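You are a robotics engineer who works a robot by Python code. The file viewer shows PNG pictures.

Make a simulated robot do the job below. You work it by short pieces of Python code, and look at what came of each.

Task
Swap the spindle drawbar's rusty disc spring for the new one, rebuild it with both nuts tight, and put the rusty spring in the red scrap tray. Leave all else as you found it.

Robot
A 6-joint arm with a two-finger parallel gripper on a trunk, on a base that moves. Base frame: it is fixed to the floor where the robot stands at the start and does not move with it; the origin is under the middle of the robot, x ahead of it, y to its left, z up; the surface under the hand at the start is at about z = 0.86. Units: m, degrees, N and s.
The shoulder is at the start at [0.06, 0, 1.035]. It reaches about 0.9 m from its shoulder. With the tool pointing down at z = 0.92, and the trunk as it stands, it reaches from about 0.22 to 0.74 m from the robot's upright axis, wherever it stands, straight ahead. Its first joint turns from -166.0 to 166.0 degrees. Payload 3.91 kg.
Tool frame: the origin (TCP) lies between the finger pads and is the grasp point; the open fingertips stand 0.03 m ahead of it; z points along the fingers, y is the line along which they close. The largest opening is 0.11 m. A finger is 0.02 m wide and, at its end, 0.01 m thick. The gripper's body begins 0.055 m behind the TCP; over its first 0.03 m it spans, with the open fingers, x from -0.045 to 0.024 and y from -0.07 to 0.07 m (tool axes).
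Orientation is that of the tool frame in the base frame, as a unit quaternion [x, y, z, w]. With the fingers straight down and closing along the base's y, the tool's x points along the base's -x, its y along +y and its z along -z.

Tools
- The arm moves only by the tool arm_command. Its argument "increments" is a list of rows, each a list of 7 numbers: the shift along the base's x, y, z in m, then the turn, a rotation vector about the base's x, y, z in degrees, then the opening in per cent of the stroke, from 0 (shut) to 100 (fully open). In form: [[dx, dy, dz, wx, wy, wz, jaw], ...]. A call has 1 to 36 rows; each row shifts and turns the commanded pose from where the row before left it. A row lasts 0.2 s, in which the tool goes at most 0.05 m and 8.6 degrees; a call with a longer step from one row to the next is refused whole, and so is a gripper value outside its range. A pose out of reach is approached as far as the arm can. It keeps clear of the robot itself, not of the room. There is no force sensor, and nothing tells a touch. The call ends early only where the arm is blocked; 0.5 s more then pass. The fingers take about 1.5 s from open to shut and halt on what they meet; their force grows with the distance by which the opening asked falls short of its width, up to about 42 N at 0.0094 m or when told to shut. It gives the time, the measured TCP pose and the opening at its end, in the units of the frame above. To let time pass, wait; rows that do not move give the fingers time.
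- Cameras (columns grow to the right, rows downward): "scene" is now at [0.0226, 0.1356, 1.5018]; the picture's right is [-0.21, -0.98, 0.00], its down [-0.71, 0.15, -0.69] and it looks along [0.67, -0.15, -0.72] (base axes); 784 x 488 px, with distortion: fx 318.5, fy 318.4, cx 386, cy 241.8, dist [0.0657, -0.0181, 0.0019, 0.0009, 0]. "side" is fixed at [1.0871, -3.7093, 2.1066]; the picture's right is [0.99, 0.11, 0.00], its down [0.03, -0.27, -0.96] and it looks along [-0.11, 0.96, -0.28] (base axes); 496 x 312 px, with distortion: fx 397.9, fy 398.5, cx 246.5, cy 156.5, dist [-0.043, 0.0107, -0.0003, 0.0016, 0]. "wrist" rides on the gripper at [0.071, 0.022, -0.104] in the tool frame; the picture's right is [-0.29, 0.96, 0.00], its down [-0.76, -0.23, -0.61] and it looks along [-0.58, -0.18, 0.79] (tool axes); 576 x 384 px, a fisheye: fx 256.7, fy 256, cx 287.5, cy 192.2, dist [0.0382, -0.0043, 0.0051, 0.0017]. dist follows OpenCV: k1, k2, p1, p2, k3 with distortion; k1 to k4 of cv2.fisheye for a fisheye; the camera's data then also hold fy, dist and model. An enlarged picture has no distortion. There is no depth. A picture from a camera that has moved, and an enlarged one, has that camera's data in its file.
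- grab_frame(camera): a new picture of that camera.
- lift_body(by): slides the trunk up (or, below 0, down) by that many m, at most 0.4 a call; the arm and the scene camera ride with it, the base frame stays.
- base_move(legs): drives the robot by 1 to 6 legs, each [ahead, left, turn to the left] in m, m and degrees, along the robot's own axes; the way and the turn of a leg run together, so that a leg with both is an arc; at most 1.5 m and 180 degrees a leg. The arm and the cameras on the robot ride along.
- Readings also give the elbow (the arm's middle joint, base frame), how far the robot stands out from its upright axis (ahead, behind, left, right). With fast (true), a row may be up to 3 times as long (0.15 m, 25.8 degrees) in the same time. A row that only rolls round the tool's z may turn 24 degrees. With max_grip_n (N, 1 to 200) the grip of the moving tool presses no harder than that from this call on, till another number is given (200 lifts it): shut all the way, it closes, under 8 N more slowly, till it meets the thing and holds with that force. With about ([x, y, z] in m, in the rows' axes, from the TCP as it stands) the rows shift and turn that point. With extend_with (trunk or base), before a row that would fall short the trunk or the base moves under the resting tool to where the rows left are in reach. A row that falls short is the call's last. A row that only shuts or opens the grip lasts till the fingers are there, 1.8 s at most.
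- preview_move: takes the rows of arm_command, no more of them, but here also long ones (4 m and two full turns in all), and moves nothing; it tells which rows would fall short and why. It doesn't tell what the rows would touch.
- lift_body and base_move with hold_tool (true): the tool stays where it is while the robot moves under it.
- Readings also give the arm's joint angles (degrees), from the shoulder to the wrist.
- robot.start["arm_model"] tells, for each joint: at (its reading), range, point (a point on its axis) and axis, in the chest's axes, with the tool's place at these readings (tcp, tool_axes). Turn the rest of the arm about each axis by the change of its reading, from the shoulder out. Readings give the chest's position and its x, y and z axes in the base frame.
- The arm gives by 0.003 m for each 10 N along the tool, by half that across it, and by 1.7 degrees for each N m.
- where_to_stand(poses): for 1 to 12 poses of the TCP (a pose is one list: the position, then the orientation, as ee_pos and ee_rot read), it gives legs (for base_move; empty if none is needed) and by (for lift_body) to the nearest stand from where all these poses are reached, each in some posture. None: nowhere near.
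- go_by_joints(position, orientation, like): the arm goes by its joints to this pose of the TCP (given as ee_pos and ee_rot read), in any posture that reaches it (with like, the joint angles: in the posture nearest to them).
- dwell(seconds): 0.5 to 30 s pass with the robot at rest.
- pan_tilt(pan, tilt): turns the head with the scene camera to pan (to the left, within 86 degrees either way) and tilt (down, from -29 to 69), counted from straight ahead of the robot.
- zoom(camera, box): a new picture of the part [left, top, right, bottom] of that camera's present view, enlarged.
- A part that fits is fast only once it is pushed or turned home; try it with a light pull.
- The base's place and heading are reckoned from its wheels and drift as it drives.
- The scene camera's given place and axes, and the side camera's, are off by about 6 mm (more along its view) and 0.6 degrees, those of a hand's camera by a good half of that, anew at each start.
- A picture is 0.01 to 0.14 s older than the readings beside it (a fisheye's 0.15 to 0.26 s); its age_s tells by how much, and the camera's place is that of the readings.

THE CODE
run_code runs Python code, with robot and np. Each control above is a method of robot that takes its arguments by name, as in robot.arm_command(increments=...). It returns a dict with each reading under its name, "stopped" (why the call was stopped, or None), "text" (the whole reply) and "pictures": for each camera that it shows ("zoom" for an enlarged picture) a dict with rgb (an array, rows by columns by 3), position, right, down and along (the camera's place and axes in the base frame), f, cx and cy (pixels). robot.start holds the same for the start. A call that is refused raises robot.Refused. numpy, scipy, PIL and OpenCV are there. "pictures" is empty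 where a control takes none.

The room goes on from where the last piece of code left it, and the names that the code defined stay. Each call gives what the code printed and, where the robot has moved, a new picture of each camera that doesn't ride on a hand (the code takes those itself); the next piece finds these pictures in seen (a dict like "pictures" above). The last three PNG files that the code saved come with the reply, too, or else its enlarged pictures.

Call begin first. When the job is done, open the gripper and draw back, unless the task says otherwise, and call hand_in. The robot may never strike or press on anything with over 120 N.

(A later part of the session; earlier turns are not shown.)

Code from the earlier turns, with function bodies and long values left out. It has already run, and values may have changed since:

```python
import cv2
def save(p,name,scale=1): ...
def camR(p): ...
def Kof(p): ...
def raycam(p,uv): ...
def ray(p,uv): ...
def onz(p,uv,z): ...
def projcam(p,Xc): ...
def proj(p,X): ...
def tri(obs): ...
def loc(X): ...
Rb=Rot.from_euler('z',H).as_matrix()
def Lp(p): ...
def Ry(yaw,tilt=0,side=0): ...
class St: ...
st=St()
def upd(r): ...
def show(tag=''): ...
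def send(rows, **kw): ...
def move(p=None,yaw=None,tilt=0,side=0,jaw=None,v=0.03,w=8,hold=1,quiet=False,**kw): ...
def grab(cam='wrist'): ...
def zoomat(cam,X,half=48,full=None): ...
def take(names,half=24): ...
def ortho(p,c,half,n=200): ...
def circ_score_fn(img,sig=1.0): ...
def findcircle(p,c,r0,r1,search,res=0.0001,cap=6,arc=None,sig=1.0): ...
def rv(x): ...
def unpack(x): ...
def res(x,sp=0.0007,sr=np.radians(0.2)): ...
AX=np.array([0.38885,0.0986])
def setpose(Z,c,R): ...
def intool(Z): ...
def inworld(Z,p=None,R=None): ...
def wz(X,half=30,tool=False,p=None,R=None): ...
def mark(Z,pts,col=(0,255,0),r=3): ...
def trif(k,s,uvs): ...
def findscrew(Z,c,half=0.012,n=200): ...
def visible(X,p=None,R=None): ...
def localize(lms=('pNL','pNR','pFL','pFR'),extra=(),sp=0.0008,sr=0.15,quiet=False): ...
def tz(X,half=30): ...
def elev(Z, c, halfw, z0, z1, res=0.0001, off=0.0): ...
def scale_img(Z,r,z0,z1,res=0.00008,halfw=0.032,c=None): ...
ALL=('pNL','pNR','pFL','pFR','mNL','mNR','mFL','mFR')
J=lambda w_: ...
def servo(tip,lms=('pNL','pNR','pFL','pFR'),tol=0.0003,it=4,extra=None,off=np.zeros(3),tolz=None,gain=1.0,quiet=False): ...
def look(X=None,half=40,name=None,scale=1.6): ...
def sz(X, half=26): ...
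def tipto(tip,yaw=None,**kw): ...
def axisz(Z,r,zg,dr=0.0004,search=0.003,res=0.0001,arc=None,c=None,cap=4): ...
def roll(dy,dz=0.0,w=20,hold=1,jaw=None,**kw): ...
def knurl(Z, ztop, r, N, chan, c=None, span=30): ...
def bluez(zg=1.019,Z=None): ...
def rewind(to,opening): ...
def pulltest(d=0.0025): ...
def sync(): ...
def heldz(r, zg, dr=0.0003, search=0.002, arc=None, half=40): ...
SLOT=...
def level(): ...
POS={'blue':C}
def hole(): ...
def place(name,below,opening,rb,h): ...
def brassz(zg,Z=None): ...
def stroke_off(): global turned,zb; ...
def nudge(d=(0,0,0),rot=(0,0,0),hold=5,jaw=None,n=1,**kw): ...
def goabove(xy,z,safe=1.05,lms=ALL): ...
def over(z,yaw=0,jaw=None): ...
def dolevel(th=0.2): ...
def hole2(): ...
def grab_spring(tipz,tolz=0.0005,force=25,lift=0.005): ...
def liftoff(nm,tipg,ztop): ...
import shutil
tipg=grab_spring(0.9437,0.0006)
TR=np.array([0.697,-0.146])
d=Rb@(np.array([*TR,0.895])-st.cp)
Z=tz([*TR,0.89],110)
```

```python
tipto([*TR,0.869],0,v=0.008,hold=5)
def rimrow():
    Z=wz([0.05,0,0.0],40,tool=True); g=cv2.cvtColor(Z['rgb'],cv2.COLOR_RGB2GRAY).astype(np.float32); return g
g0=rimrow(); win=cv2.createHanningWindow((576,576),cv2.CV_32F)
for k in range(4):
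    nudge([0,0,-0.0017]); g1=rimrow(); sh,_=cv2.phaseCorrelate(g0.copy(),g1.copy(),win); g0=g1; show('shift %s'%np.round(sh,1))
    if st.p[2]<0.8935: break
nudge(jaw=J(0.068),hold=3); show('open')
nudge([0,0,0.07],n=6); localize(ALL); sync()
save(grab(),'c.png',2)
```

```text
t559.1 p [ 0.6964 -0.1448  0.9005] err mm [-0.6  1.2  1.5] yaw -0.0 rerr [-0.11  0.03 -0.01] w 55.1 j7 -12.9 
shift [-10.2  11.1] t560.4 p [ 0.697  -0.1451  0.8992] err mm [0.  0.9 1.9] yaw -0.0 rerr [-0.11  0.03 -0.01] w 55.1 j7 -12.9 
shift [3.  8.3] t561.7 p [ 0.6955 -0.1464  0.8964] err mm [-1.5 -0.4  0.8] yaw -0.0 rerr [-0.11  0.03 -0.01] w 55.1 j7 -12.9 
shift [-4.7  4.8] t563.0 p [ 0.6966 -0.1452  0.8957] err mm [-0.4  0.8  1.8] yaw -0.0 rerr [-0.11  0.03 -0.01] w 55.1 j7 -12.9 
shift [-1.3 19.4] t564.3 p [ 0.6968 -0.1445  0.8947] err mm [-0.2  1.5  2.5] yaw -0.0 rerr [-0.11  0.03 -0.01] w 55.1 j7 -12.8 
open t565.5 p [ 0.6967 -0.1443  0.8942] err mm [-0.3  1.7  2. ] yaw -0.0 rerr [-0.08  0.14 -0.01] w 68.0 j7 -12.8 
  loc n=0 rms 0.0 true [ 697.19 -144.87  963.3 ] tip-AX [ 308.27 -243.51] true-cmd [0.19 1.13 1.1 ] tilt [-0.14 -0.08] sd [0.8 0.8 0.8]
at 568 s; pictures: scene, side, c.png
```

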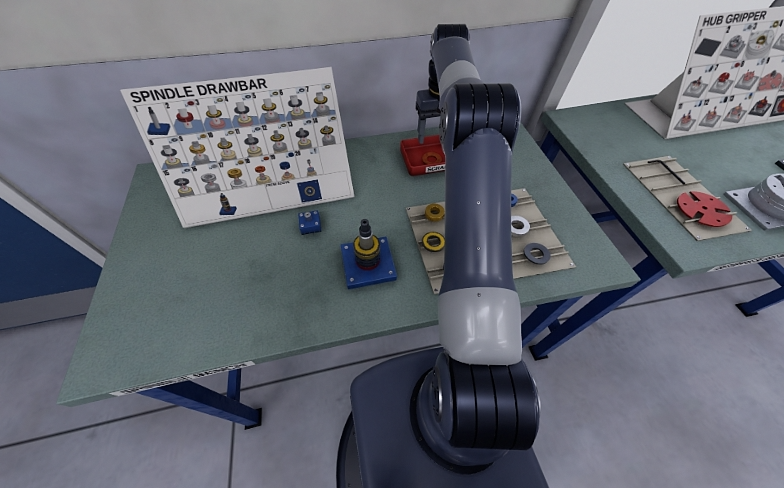

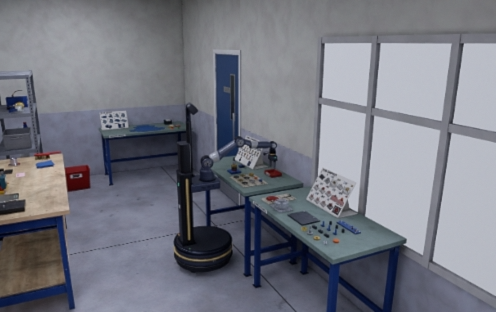

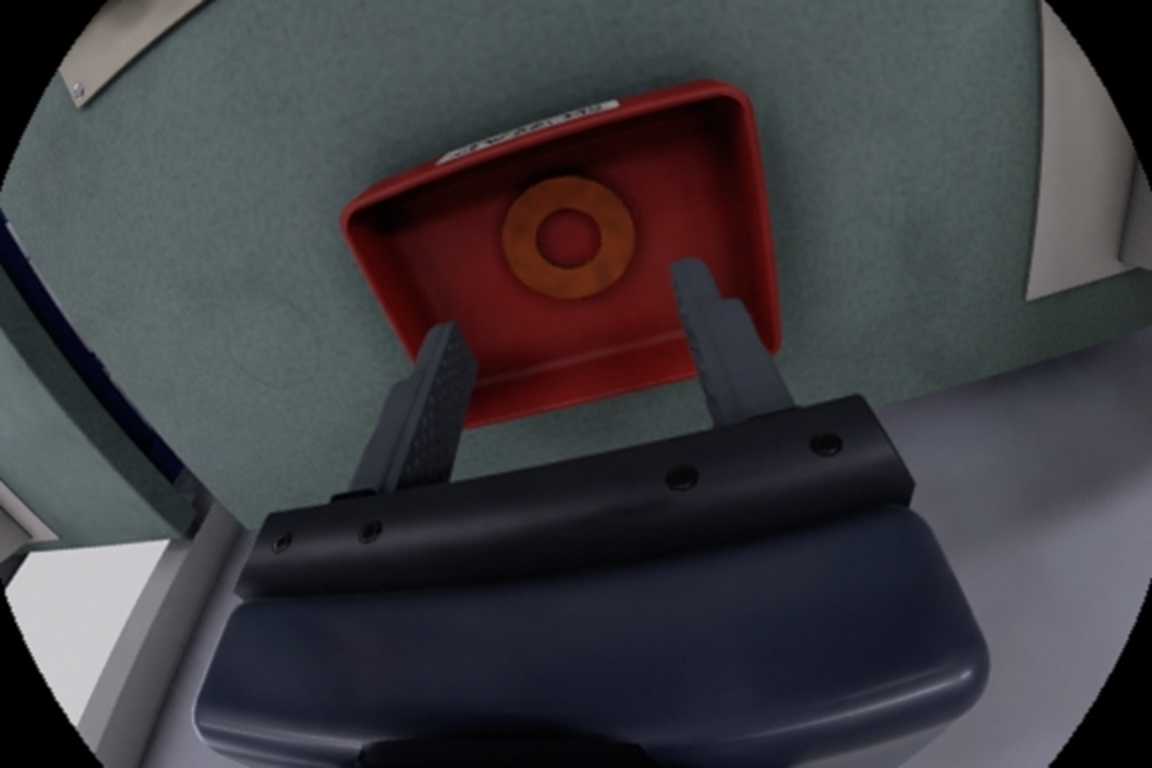

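```python
def partlm(X,r,half=54,dr=0.0003,search=0.003,smin=0.5,res=0.00014):
    def f():
        Z=wz(X,half)
        C,r_,s_,d=findcircle(Z,X,r-dr,r+dr,search,res=res)
        st.pl=(C,r_,s_,d)
        if s_<smin: print('   part not used',s_); return []
        return [(np.array(X),raycam(Z,proj(Z,C))[0],0.00015)]
    return f
def pick(xy,ztop,r,tipz,opening,force=25,tolz=0.0005,half=54):
    st.jaw=J(opening); xy=np.array(xy[:2])
    goabove(xy,0.905); dolevel(0.3); localize(ALL,quiet=True); sync()
    Z=tz([*xy,ztop],half); C,r_,s_,d=findcircle(Z,[*xy,ztop],r-0.0003,r+0.0003,0.004,res=0.00014); print('part at',C,r_,s_)
    f=partlm(C,r,half)
    tipto([*C[:2],tipz+0.004],v=0.01,hold=5,quiet=True)
    servo([*C[:2],tipz+0.0012],ALL,tol=0.0008,tolz=0.001,gain=0.7,extra=f,it=3)
    servo([*C[:2],tipz],ALL,tol=0.0005,tolz=tolz,gain=0.7,extra=f,it=8); sync()
    Z0=look([*C],58)
    nudge(jaw=0,hold=3,max_grip_n=force); show('grip'); localize(ALL,extra=f()); sync(); tipg=st.tip[2]
    Za=look([*C],58)
    nudge([0,0,0.012],n=4,hold=0); nudge([0,0,0.04],n=3); localize(ALL); sync(); show()
    zt=0.030-(ztop-tipg)
    Ch,r_,s_,X,X2,Z=heldz(r,zt,dr=0.0004,half=56); print('held',Ch*1e3,r_,s_,'w',st.w,'tipg',tipg)
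    save(np.hstack([z['rgb'][::-1,::-1] for z in (Z0,Za,Z)]),'a.png')
    st.held=Ch; st.tipg=tipg
    return Ch
tipto([0.6,-0.15,0.96],hold=0,quiet=True)
pick((0.4097,-0.154),0.8773,0.028,0.8729,0.068)
```

```text
loc n=2 rms 0.2 true [ 408.07 -154.    937.75] tip-AX [  19.19 -252.61] true-cmd [-1.63 -0.    2.75] tilt [-0.07 -0.  ] sd [0.34 0.79 0.23]
part at [ 0.4093 -0.1535  0.8773] 0.02799615572169815 0.5780933750783525
  servo n=2 err [-0.35  0.22 -2.71] tilt [-0.04 -0.04]
  servo n=1 err [-0.33  1.18  0.87] tilt [-0.06 -0.21]
  servo n=1 err [ 0.25 -0.15  0.65] tilt [-0.06 -0.21]
  servo n=1 err [ 0.25 -0.14 -0.55] tilt [-0.06 -0.21]
  servo n=1 err [ 0.27 -0.15 -0.54] tilt [-0.03 -0.1 ]
  servo n=1 err [-0.72 -0.16  0.55] tilt [-0.03 -0.1 ]
  servo n=2 err [ 0.47 -0.63 -1.29] tilt [-0.04 -0.05]
  servo n=1 err [-0.04  0.21  0.82] tilt [-0.02 -0.11]
  servo n=1 err [-0.08  0.22  0.81] tilt [-0.02 -0.11]
  servo n=1 err [-0.24 -0.92 -0.66] tilt [-0.06 -0.2 ]
  servo n=2 err [ 0.61 -0.34 -0.69] tilt [-0.03 -0.05]
  servo n=1 err [-0.18  0.81  0.82] tilt [-0.03 -0.11]
grip t589.4 p [ 0.4091 -0.1542  0.9024] err mm [-0.3  0.1  0.3] yaw -0.0 rerr [-0.19  0.17 -0.01] w 54.5 j7 -23.6 
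  loc n=1 rms 0.1 true [ 409.33 -153.64  902.42] tip-AX [  20.39 -252.33] true-cmd [-0.12  0.64  0.33] tilt [-0.17 -0.18] sd [0.41 0.21 0.69]
  loc n=4 rms 0.4 true [ 409.06 -153.02  955.3 ] tip-AX [  20.12 -251.61] true-cmd [-0.26  0.62  0.89] tilt [-0.18  0.03] sd [0.21 0.43 0.15]
 t592.2 p [ 0.4106 -0.1537  0.9554] err mm [ 1.5 -0.7  0.1] yaw -0.0 rerr [-0.19  0.17 -0.01] w 54.5 j7 -23.6 
held [ 0.0401  0.1548 25.1167] 0.027747552968419312 0.6174477706880024 w 0.0545 tipg 0.8724167097168132
at 592 s; pictures: scene, side, a.png
```

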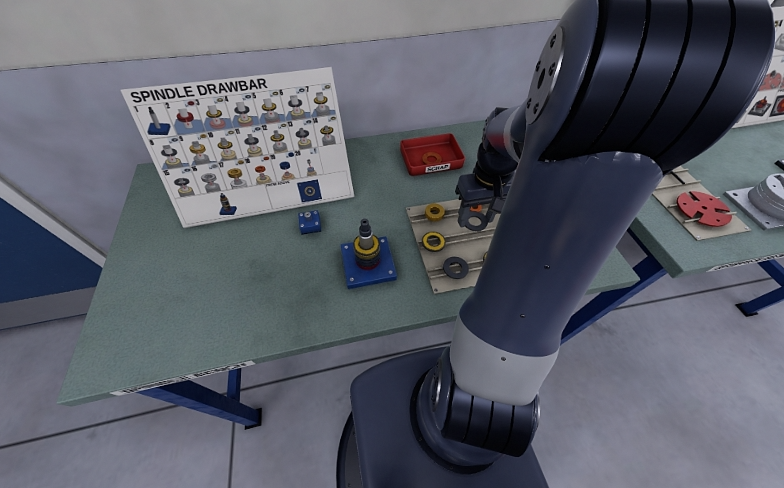

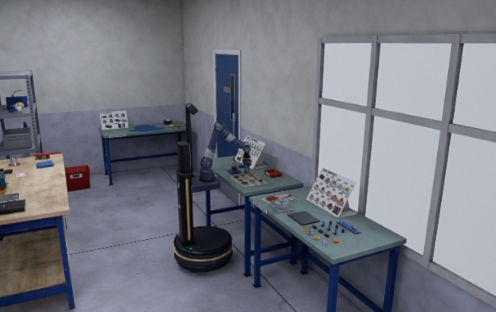

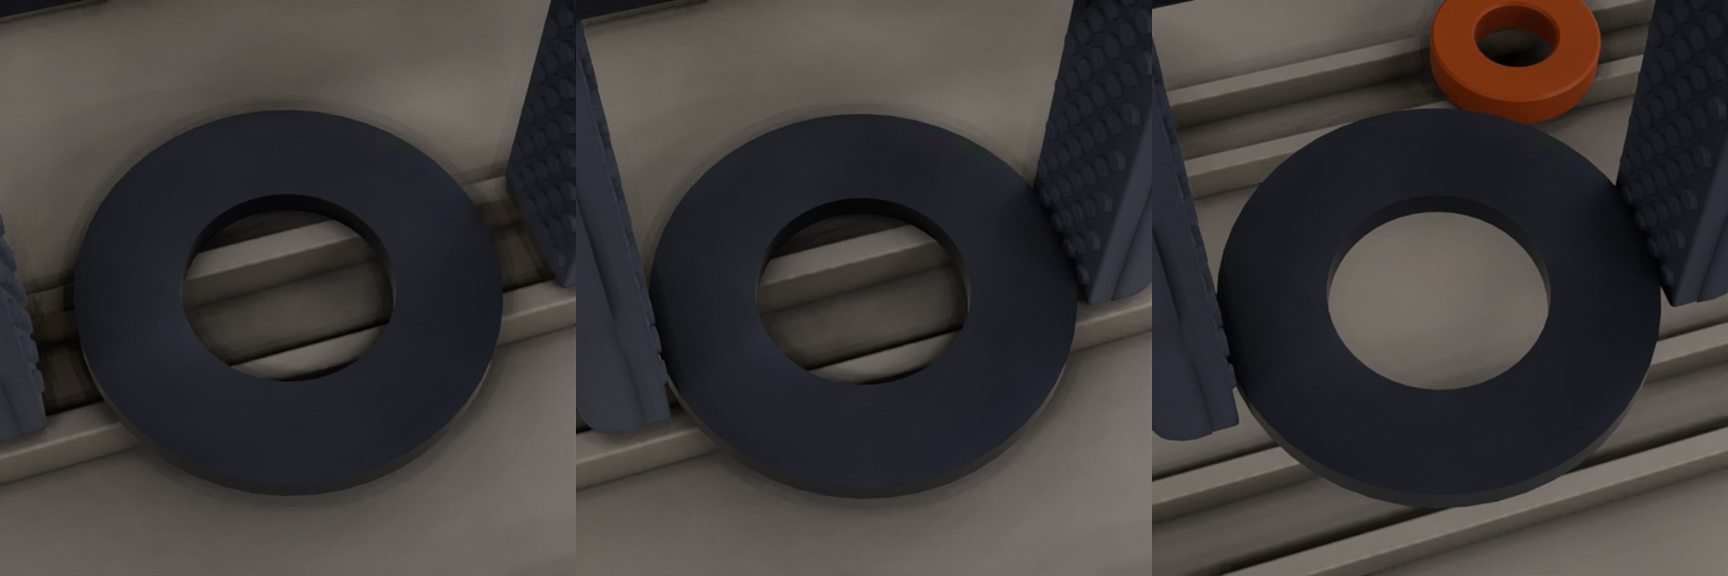

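```python
def approach(ztip,off):
    over(1.03); dolevel(0.3); localize(extra=hole(),quiet=True); sync()
    o=np.array([off[0],off[1],0])
    tipto([AX[0]+off[0],AX[1]-off[1],ztip+0.012],v=0.006,hold=5,quiet=True)
    servo([*AX,ztip+0.012],tol=0.001,tolz=0.003,gain=0.8,extra=hole,it=3,off=o); sync()
    nudge([0,0,ztip-st.tip[2]],n=4)
    servo([*AX,ztip],tol=0.0004,tolz=0.0015,gain=0.7,extra=hole,it=8,off=o); sync()
    return look([*AX,ztip+0.005],58)
off=np.array([0.0002,0.0])
Z=approach(0.986,off); save(Z['rgb'][::-1,::-1],'a.png',1.5); save(sz([*AX,0.985],36),'c.png',1.3)
```

```text
loc n=4 rms 0.2 true [ 388.4    98.17 1058.33] tip-AX [-0.52 -0.49] true-cmd [-0.45 -0.43 -1.67] tilt [-0.13 -0.12] sd [0.21 0.19 0.22]
  servo n=4 err [-1.53  1.82 -0.34] tilt [-0.1  -0.09]
  servo n=4 err [-0.48  0.5  -0.53] tilt [-0.09 -0.11]
  servo n=3 err [ 0.78 -0.38  1.4 ] tilt [-0.05 -0.12]
  servo n=3 err [-0.41  0.19  0.05] tilt [-0.08 -0.1 ]
  servo n=3 err [-0.43  0.2   0.07] tilt [-0.08 -0.1 ]
  servo n=3 err [-0.42  0.2   0.07] tilt [-0.08 -0.1 ]
  servo n=3 err [-0.41  0.19  0.06] tilt [-0.08 -0.1 ]
  servo n=3 err [ 0.45  0.34 -0.5 ] tilt [-0.07 -0.11]
  servo n=3 err [ 0.46  0.34 -0.5 ] tilt [-0.07 -0.1 ]
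  servo n=3 err [ 0.1  -0.28  0.02] tilt [-0.08 -0.12]
at 614 s; pictures: scene, side, a.png, c.png
```

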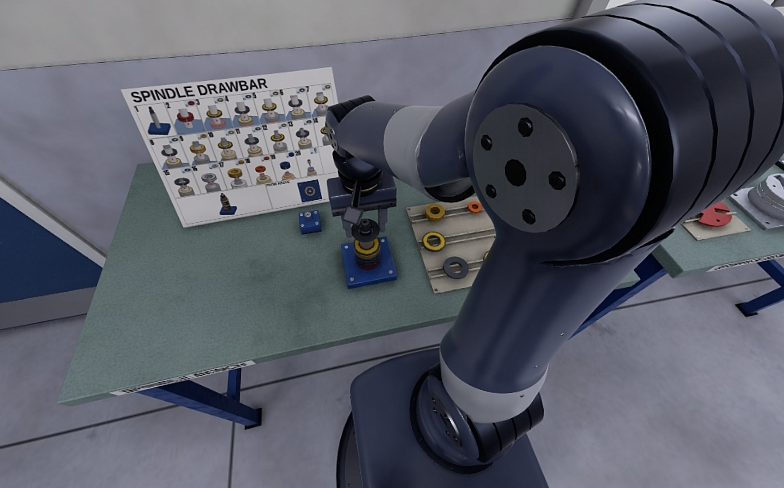

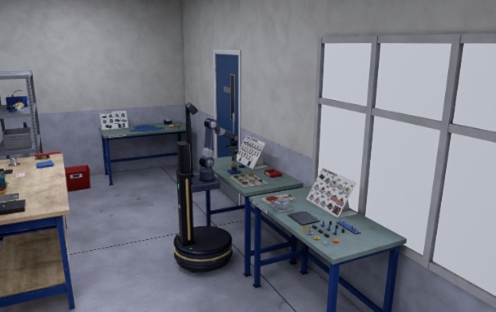

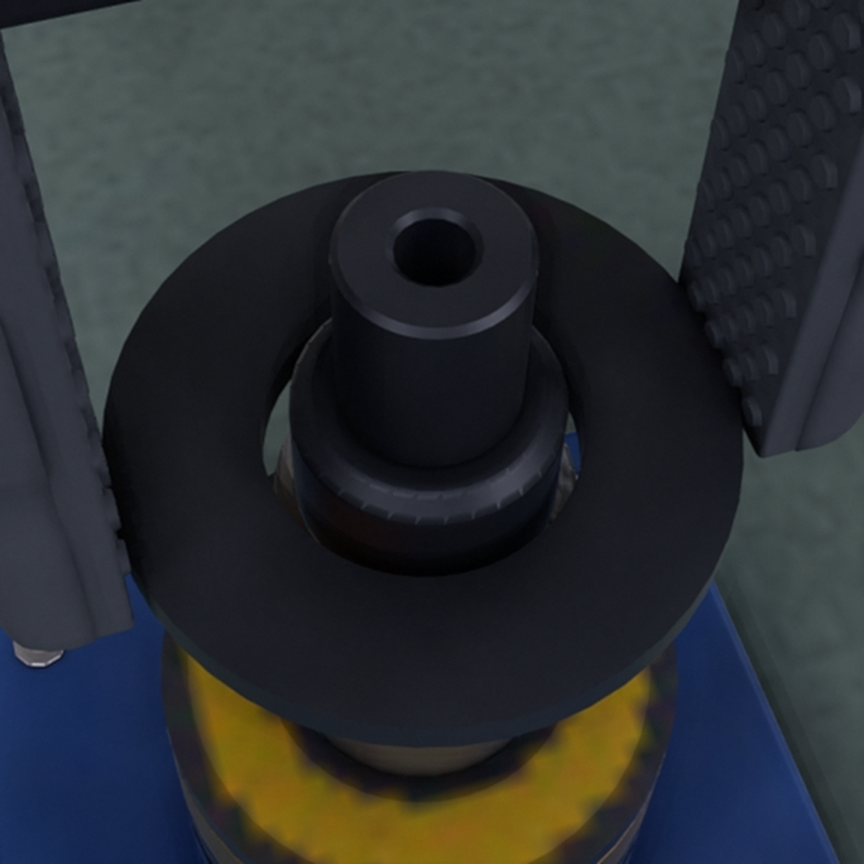

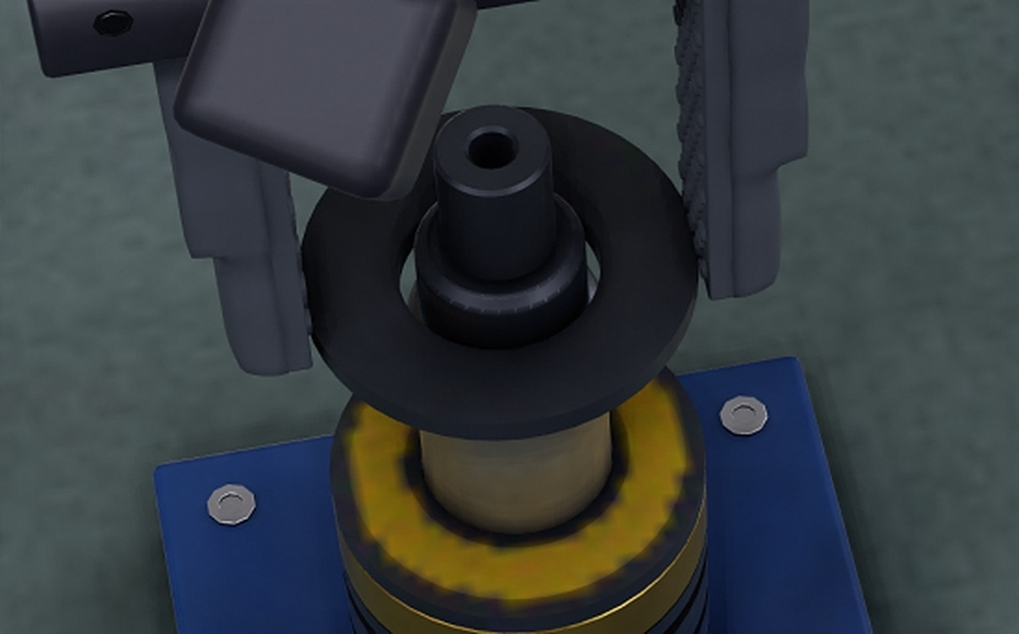

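```python
def heldchk(r,zt):
    Ch,r_,s_,X,X2,Z=heldz(r,zt,dr=0.0004,half=56,search=0.0015); print('   in hand',np.round(Ch*1e3,2),'r %.2f s %.2f'%(r_*1e3,s_)); return Ch,Z
def descend(zs,r=0.028,zt=None,step=0.002):
    ims=[]
    for z in zs:
        d=z-st.tip[2]; n=int(np.ceil(abs(d)/step)); nudge([0,0,d],n=n); localize(extra=hole2()); sync()
        Ch,Z=heldchk(r,zt); ims.append(Z['rgb'][::-1,::-1])
        if st.tip[2]-z>0.002: print('HELD UP'); return False,ims
    return True,ims
zt=st.held[2]
ok,ims=descend([0.980,0.975,0.960,0.947],zt=zt)
save(np.hstack(ims[-3:]),'a.png'); save(sz([*AX,0.955],36),'c.png',1.3)
```

```text
loc n=3 rms 0.2 true [ 388.6    99.29 1011.12] tip-AX [-0.31  0.57] true-cmd [-0.39  0.35  1.12] tilt [-0.12 -0.23] sd [0.25 0.15 0.31]
   in hand [-0.01  0.13 25.12] r 27.72 s 0.50
  loc n=3 rms 0.3 true [ 389.     98.84 1006.29] tip-AX [0.1  0.12] true-cmd [ 0.4  -0.45  1.29] tilt [-0.1  -0.23] sd [0.24 0.14 0.31]
   in hand [-0.98  0.4  25.12] r 28.41 s 0.30
   hole not used 0.553967795648839 0.0032052376009017733
  loc n=2 rms 0.2 true [388.88  98.68 988.45] tip-AX [-0.13  0.02] true-cmd [-0.12 -0.16 -1.55] tilt [-0.32 -0.11] sd [0.28 0.28 0.3 ]
   in hand [-0.2   0.5  25.12] r 28.31 s 0.38
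  loc n=2 rms 0.2 true [388.83  98.88 976.99] tip-AX [-0.12  0.18] true-cmd [-0.06  0.2  -0.01] tilt [-0.18 -0.2 ] sd [0.25 0.25 0.29]
   in hand [ 0.48  0.53 25.12] r 27.88 s 0.35
at 622 s; pictures: scene, side, a.png, c.png
```

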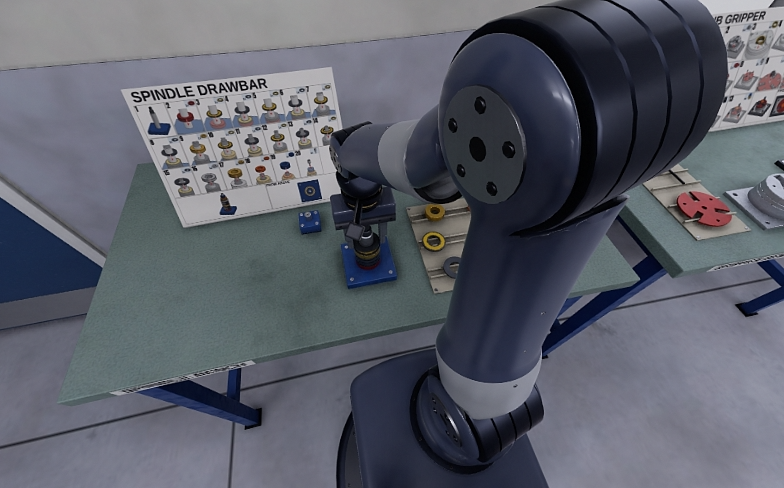

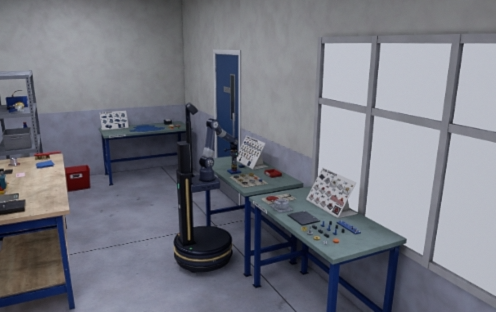

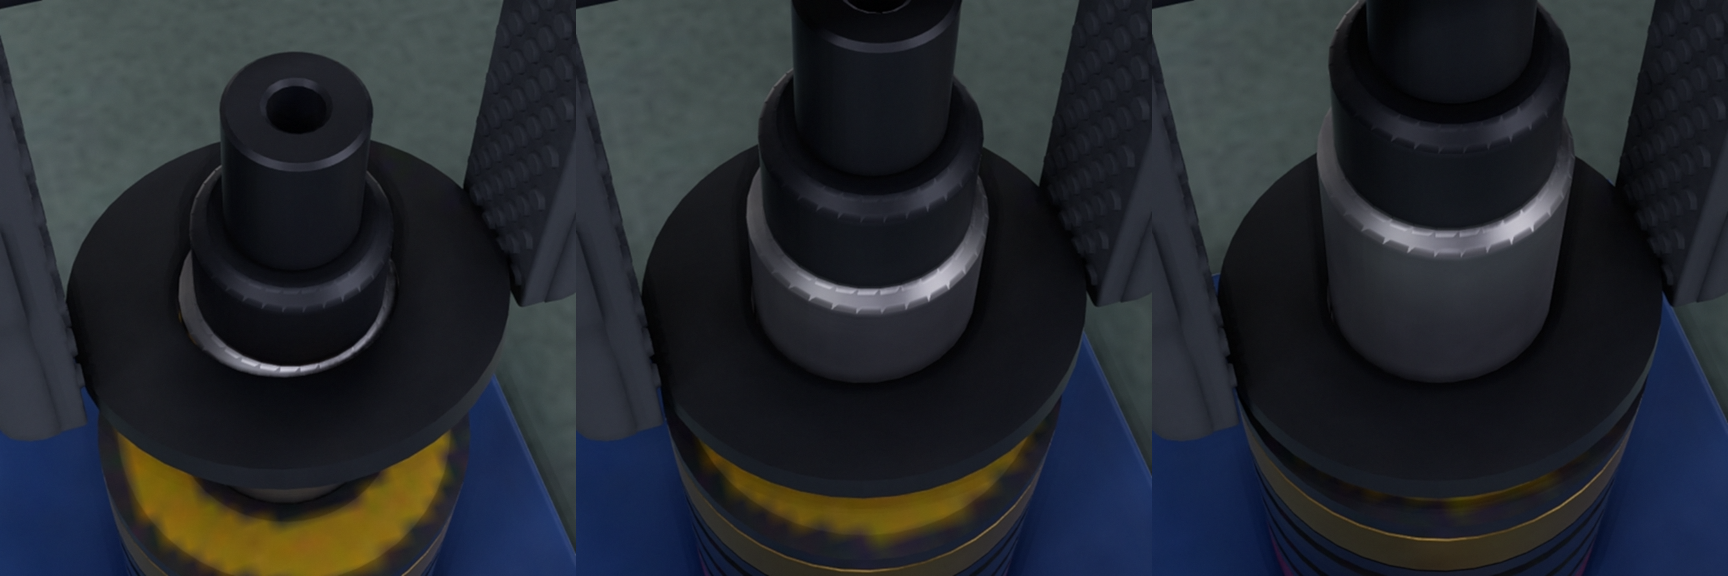

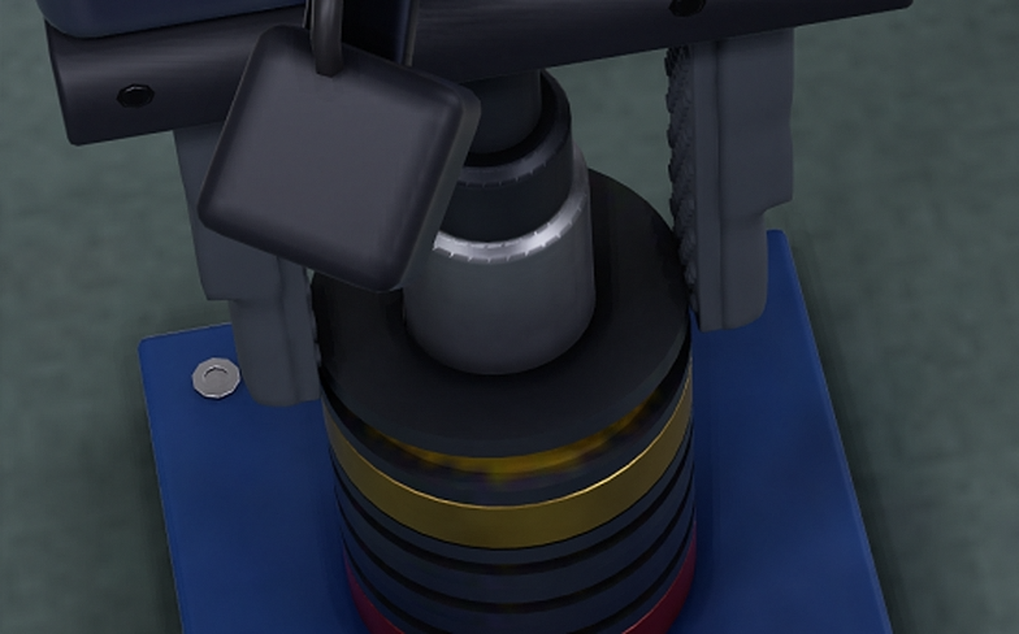

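```python
def seat_release(ztip,opening=0.069):
    nudge([0,0,ztip-st.tip[2]],n=2); localize(extra=hole2()); Za=look([*AX,ztip+0.006],58)
    nudge(jaw=J(opening),hold=4); localize(extra=hole2()); sync(); Zb=look([*AX,ztip+0.006],58)
    nudge([0,0,0.03],n=5,hold=0); tipto([*AX,1.035],v=0.015,hold=5,quiet=True); localize(extra=hole()); sync()
    return Za,Zb
def sideview(zc,z0,z1,name='b.png',r=0.028):
    # oblique look from the front with the tool straight down
    tipto([AX[0]-0.085,AX[1]-0.02,1.04],v=0.02,hold=0,quiet=True); tipto([AX[0]-0.085,AX[1]-0.02,zc+0.02],v=0.02,hold=6,quiet=True)
    localize(); sync(); Z=tz([*AX,zc],48); save(scale_img(Z,r,z0,z1),name)
    tipto([AX[0]-0.085,AX[1]-0.02,1.05],v=0.02,hold=0,quiet=True)
    return Z
Za,Zb=seat_release(0.9438)
Zc=look([*AX,0.955],44)
save(np.hstack([z['rgb'][::-1,::-1] for z in (Za,Zb,Zc)]),'a.png'); save(sz([*AX,0.955],32),'c.png',1.5)
```

```text
loc n=2 rms 0.2 true [389.1   98.65 974.4 ] tip-AX [ 0.13 -0.01] true-cmd [ 0.28 -0.23  0.6 ] tilt [-0.24 -0.11] sd [0.25 0.25 0.29]
  loc n=2 rms 0.1 true [389.91  98.72 973.84] tip-AX [ 1.22 -0.03] true-cmd [ 1.09 -0.16  0.04] tilt [ 0.3 -0.3] sd [0.24 0.24 0.28]
  loc n=4 rms 0.1 true [ 388.61   99.63 1064.67] tip-AX [-0.1   0.89] true-cmd [-0.24  1.03 -0.33] tilt [ 0.26 -0.27] sd [0.22 0.19 0.23]
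at 629 s; pictures: scene, side, a.png, c.png
```

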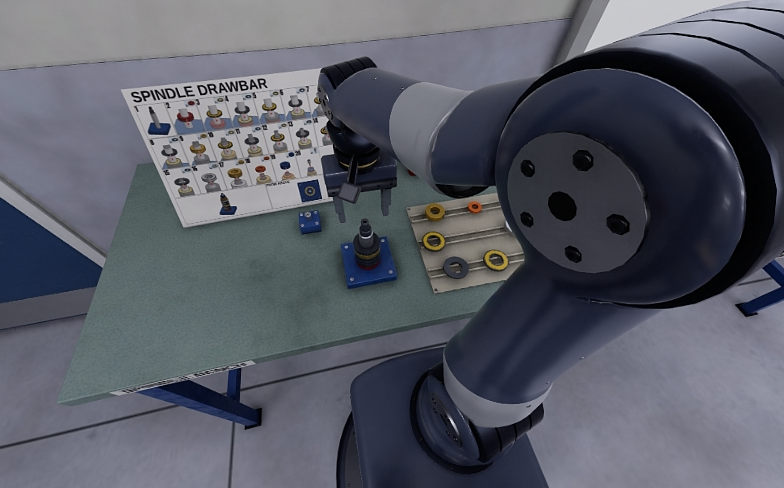

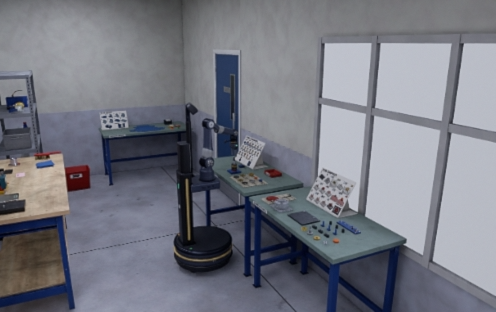

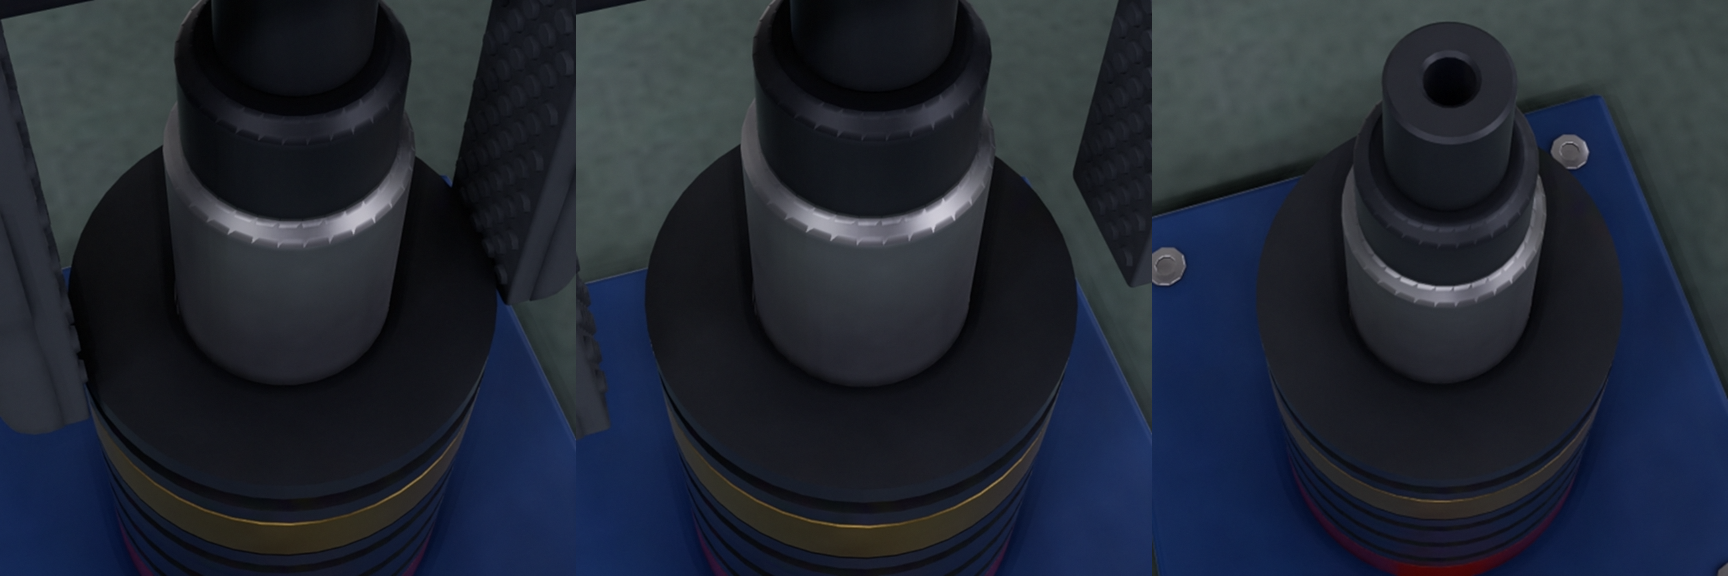

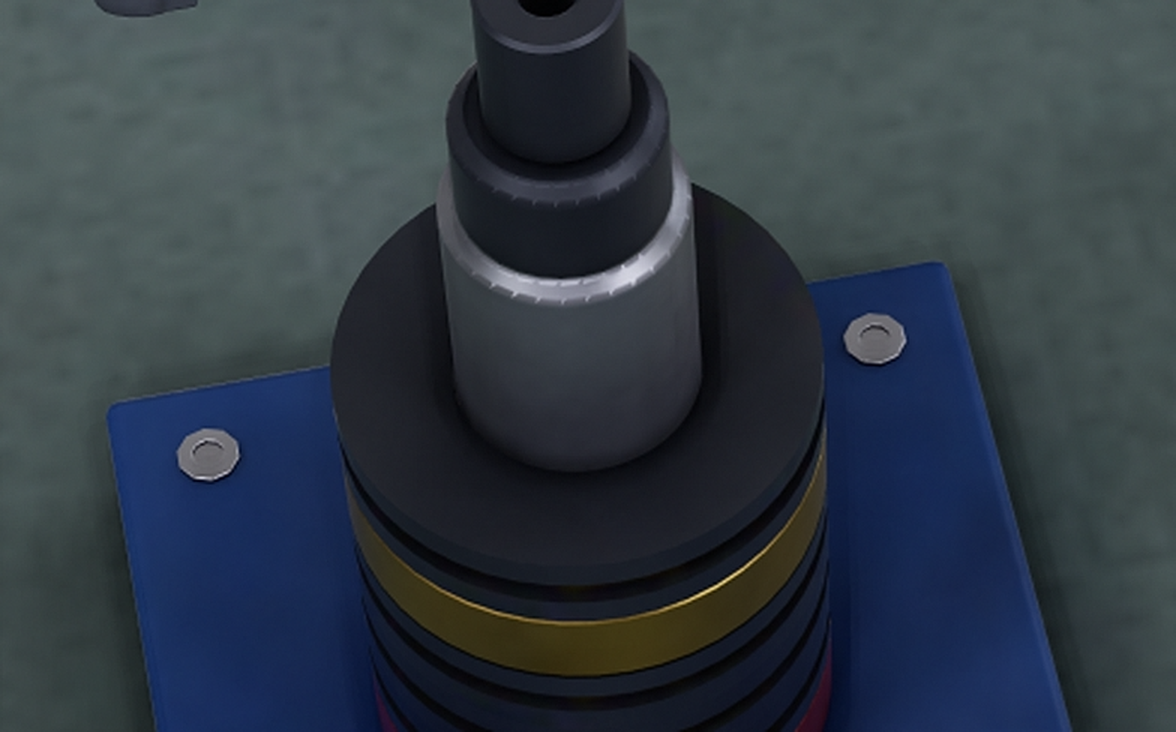

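```python
def sideview(zc,z0,z1,name='b.png',r=0.028,ztcp=1.0):
    tipto([*st.cp[:2],1.05],hold=0,quiet=True,v=0.02)
    move([0.389,-0.02,1.08],90,0,hold=0,quiet=True)
    move([0.389,-0.01,ztcp],90,30,hold=6,quiet=True,v=0.02,w=6); localize(); sync()
    Z=tz([*AX,zc],42)
    if name: save(scale_img(Z,r,z0,z1),name)
    move([0.389,-0.03,1.08],90,0,hold=0,quiet=True,v=0.02,w=6); move([0.39,-0.05,1.08],0,0,hold=3,quiet=True)
    return Z
st.jaw=J(0.069)
Z=sideview(0.95,0.92,0.985)
Ch=pick(POS['s12'],0.8757,0.028,0.8726,0.068,tolz=0.0004)
```

```text
loc n=2 rms 0.1 true [388.61 -11.12 999.88] tip-AX [ -0.   -94.79] true-cmd [-0.39 -1.12 -0.12] tilt [ 0.46 28.51] sd [0.34 0.37 0.29]
  loc n=2 rms 0.1 true [408.98 -60.54 936.52] tip-AX [  20.09 -159.27] true-cmd [0.25 2.36 1.52] tilt [-0.07 -0.24] sd [0.27 0.2  0.36]
part at [ 0.4088 -0.063   0.8757] 0.028006726822123563 0.5512843963231226
  servo n=3 err [ 1.65  0.78 -0.69] tilt [-0.04 -0.17]
  servo n=3 err [-0.6   0.48 -0.99] tilt [-0.08 -0.17]
  servo n=3 err [-0.59  0.48 -2.19] tilt [-0.08 -0.17]
  servo n=3 err [-0.02 -0.01  0.27] tilt [-0.03 -0.06]
grip t649.5 p [ 0.4092 -0.0628  0.9014] err mm [ 0.3  0.2 -0.9] yaw -0.0 rerr [-0.08  0.14 -0.01] w 55.0 j7 -10.3 
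  loc n=3 rms 0.3 true [409.24 -62.9  902.38] tip-AX [  20.31 -161.54] true-cmd [0.4  0.05 0.05] tilt [-0.15 -0.08] sd [0.18 0.13 0.24]
  loc n=3 rms 1.9 true [408.3  -62.85 953.39] tip-AX [  19.33 -161.42] true-cmd [-0.94  0.04 -0.99] tilt [-0.24  0.06] sd [0.31 0.25 0.38]
 t652.3 p [ 0.4078 -0.0633  0.9536] err mm [-0.5 -0.5  0.2] yaw -0.0 rerr [-0.08  0.14 -0.01] w 55.0 j7 -10.3 
held [ 0.4344 -0.0703 26.6797] 0.028039195537663972 0.6090003356642139 w 0.055 tipg 0.8723797258886178
at 652 s; pictures: scene, side, b.png, a.png
```

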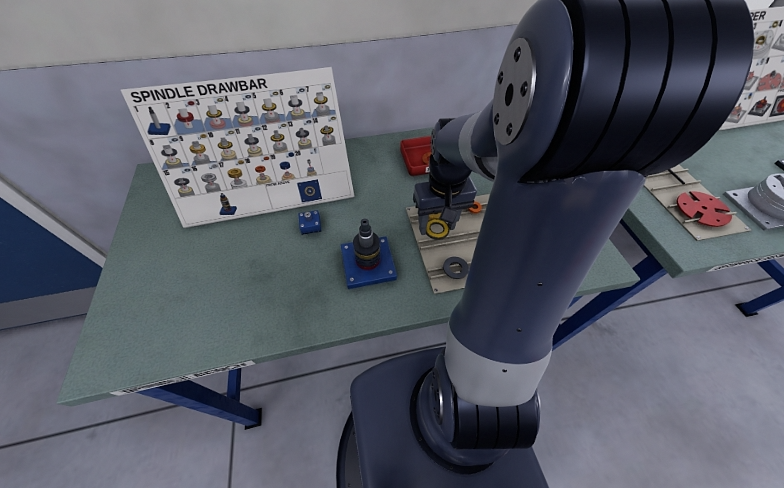

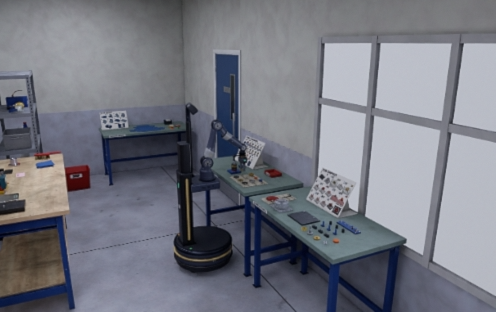

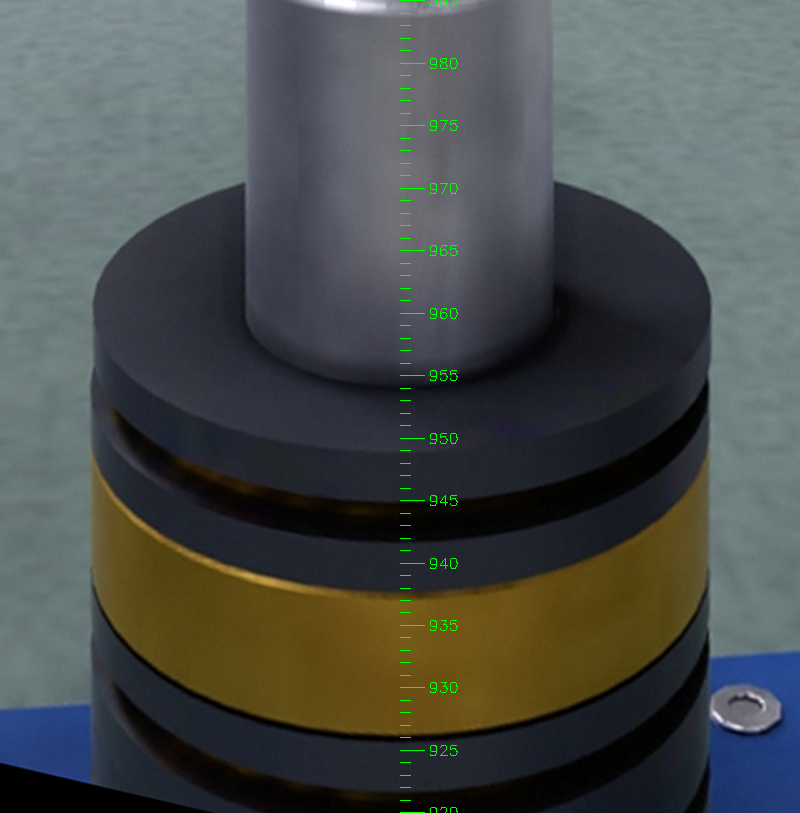

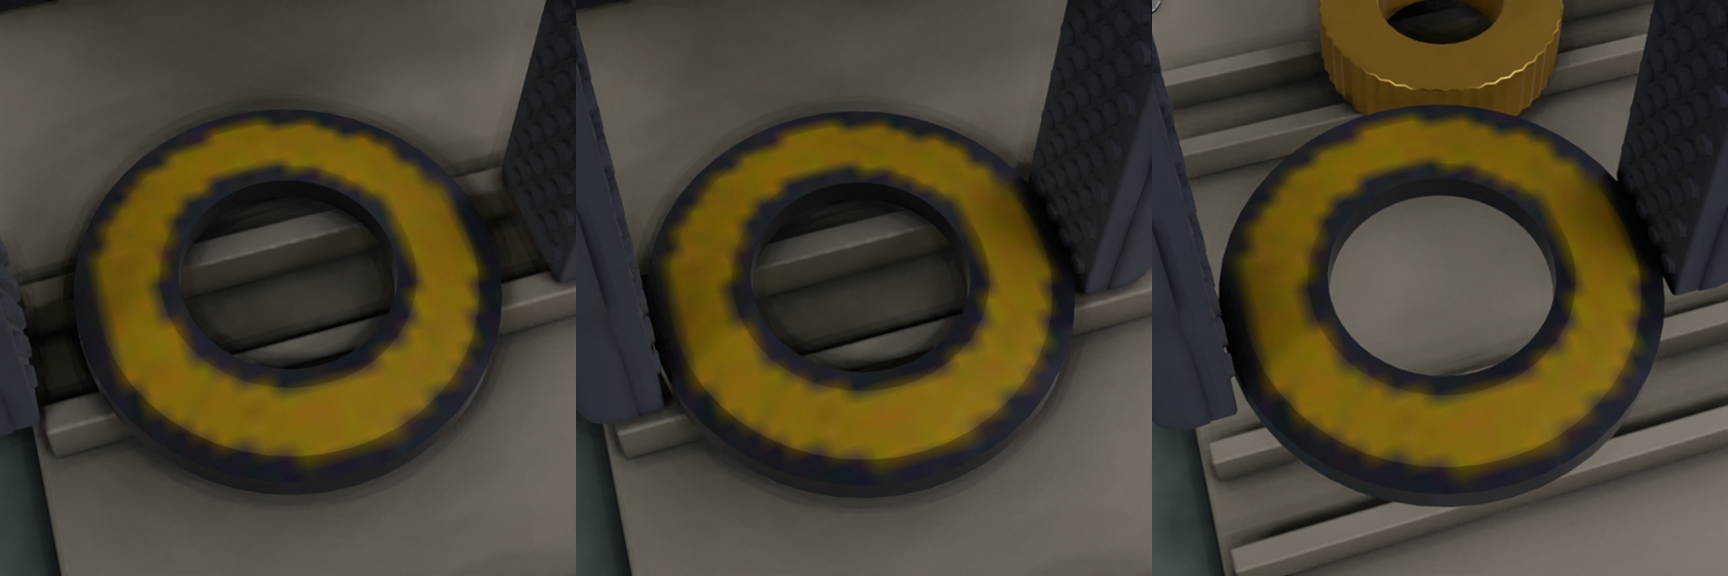

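```python
off=np.array([0.00065,0.0]); zt=0.0262
Z=approach(0.985,off)
ok,ims=descend([0.979,0.974],zt=zt,step=0.0015)
save(np.hstack([Z['rgb'][::-1,::-1]]+ims),'a.png'); save(sz([*AX,0.975],36),'c.png',1.3)
```

```text
hole not used 0.5049906345408984 0.0031596943159104374
  loc n=3 rms 0.3 true [ 389.42   98.67 1061.18] tip-AX [0.58 0.03] true-cmd [0.57 0.07 1.18] tilt [ 0.02 -0.08] sd [0.39 0.4  0.24]
   hole not used 0.49174125507500877 0.0031446839242598515
  servo n=3 err [-0.08  0.91  0.25] tilt [-0.02 -0.12]
  servo n=3 err [ 0.6   1.3  -0.94] tilt [ 0.02 -0.12]
  servo n=3 err [-0.01 -0.28  0.63] tilt [-0.01 -0.13]
  loc n=3 rms 0.2 true [ 388.81   98.53 1008.97] tip-AX [-0.05 -0.14] true-cmd [-0.7  -0.42 -0.03] tilt [-0.02 -0.13] sd [0.23 0.15 0.29]
   in hand [ 0.7   0.06 26.2 ] r 27.93 s 0.46
  loc n=3 rms 0.1 true [ 389.54   98.34 1004.41] tip-AX [ 0.68 -0.32] true-cmd [ 0.73 -0.19  0.41] tilt [-0.02 -0.1 ] sd [0.23 0.14 0.29]
   in hand [ 0.67  0.06 26.2 ] r 27.93 s 0.48
at 667 s; pictures: scene, side, a.png, c.png
```

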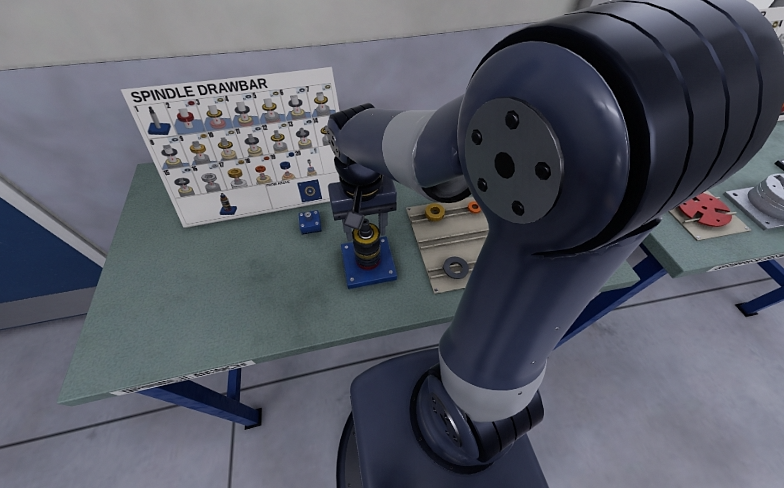

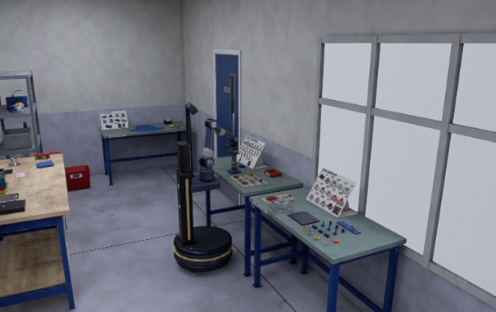

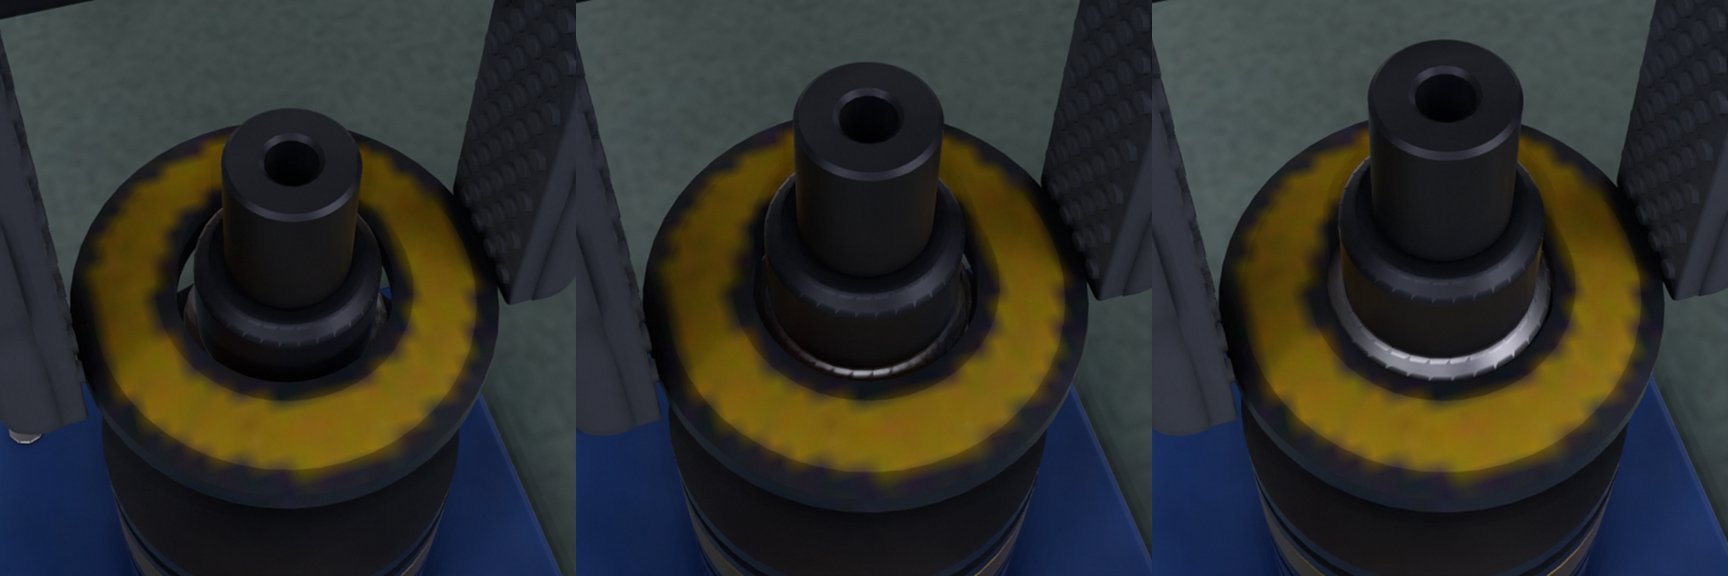

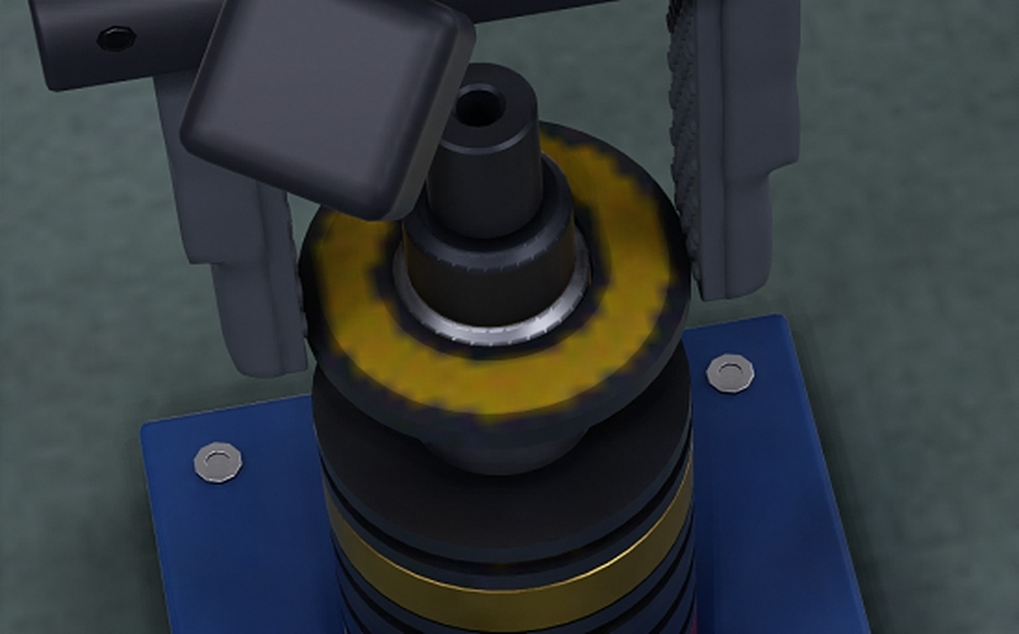

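```python
ok,ims=descend([0.963,0.952],zt=zt)
assert ok
Za,Zb=seat_release(0.9492)
Zc=look([*AX,0.96],44)
save(np.hstack([z['rgb'][::-1,::-1] for z in (Za,Zb,Zc)]),'b.png'); save(sz([*AX,0.96],32),'c.png',1.3)
Ch=pick(POS['s13'],0.8775,0.028,0.8731,0.068,tolz=0.0005)
```

```text
loc n=3 rms 0.2 true [389.95  98.86 994.33] tip-AX [1.02 0.15] true-cmd [0.41 0.53 1.33] tilt [-0.15 -0.22] sd [0.23 0.13 0.29]
   in hand [ 0.7 -0.  26.2] r 27.91 s 0.44
  loc n=2 rms 0.1 true [389.9   98.21 982.12] tip-AX [ 0.99 -0.39] true-cmd [-0.05 -0.65  0.12] tilt [-0.12 -0.01] sd [0.26 0.27 0.29]
   in hand [ 0.66  0.04 26.2 ] r 27.95 s 0.42
  loc n=2 rms 0.1 true [389.92  98.3  978.9 ] tip-AX [ 1.   -0.33] true-cmd [ 0.02  0.08 -0.3 ] tilt [-0.14 -0.05] sd [0.25 0.26 0.29]
  loc n=2 rms 0.1 true [390.04  97.89 978.52] tip-AX [ 1.11 -0.74] true-cmd [ 0.14 -0.32 -0.67] tilt [-0.14 -0.05] sd [0.25 0.25 0.29]
  loc n=4 rms 0.3 true [ 390.77   98.23 1065.16] tip-AX [ 1.89 -0.43] true-cmd [ 1.92 -0.37  0.16] tilt [-0.05 -0.11] sd [0.22 0.19 0.24]
  loc n=5 rms 1.1 true [328.72 -90.23 934.47] tip-AX [ -60.23 -188.85] true-cmd [-0.63 -0.77 -0.53] tilt [-0.19 -0.04] sd [0.17 0.16 0.16]
part at [ 0.3295 -0.0895  0.8775] 0.027948768891552844 0.5929828943040678
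  servo n=5 err [ 0.78 -1.21 -3.04] tilt [-0.16 -0.04]
  servo n=5 err [ 0.49 -0.96 -1.08] tilt [-0.17 -0.04]
  servo n=5 err [ 0.43  0.2  -0.74] tilt [-0.18 -0.05]
  servo n=5 err [ 0.43  0.2  -1.93] tilt [-0.18 -0.05]
  servo n=5 err [ 0.15 -0.05 -0.69] tilt [-0.18 -0.05]
  servo n=5 err [ 0.09  0.8  -0.47] tilt [-0.15 -0.04]
  servo n=5 err [-0.45 -0.4   0.69] tilt [-0.16 -0.03]
  servo n=5 err [-0.46 -0.41  0.69] tilt [-0.15 -0.03]
  servo n=5 err [ 0.43  0.84 -0.86] tilt [-0.16 -0.07]
  servo n=5 err [ 0.7  -0.77  0.7 ] tilt [-0.16 -0.05]
  servo n=5 err [ 0.19 -0.2   0.14] tilt [-0.16 -0.09]
grip t699.2 p [ 0.3304 -0.0905  0.9031] err mm [ 1.  -1.3  0.1] yaw -0.0 rerr [-0.16  0.28 -0.01] w 55.3 j7 -18.1 
  loc n=5 rms 0.8 true [329.89 -89.54 902.95] tip-AX [ -59.08 -188.16] true-cmd [ 0.46 -0.3  -0.01] tilt [-0.23 -0.03] sd [0.13 0.14 0.14]
  loc n=5 rms 0.8 true [330.69 -89.26 956.12] tip-AX [ -58.28 -187.91] true-cmd [0.8  0.29 1.18] tilt [-0.24 -0.1 ] sd [0.18 0.17 0.16]
 t702.2 p [ 0.3302 -0.0888  0.9553] err mm [-0.5  0.5 -0.8] yaw -0.0 rerr [-0.16  0.28 -0.01] w 55.3 j7 -18.2 
held [-0.0524 -0.0195 25.4462] 0.0280317505440572 0.6106286962180312 w 0.0553 tipg 0.8729462166754922
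at 702 s; pictures: scene, side, b.png, c.png, a.png
```

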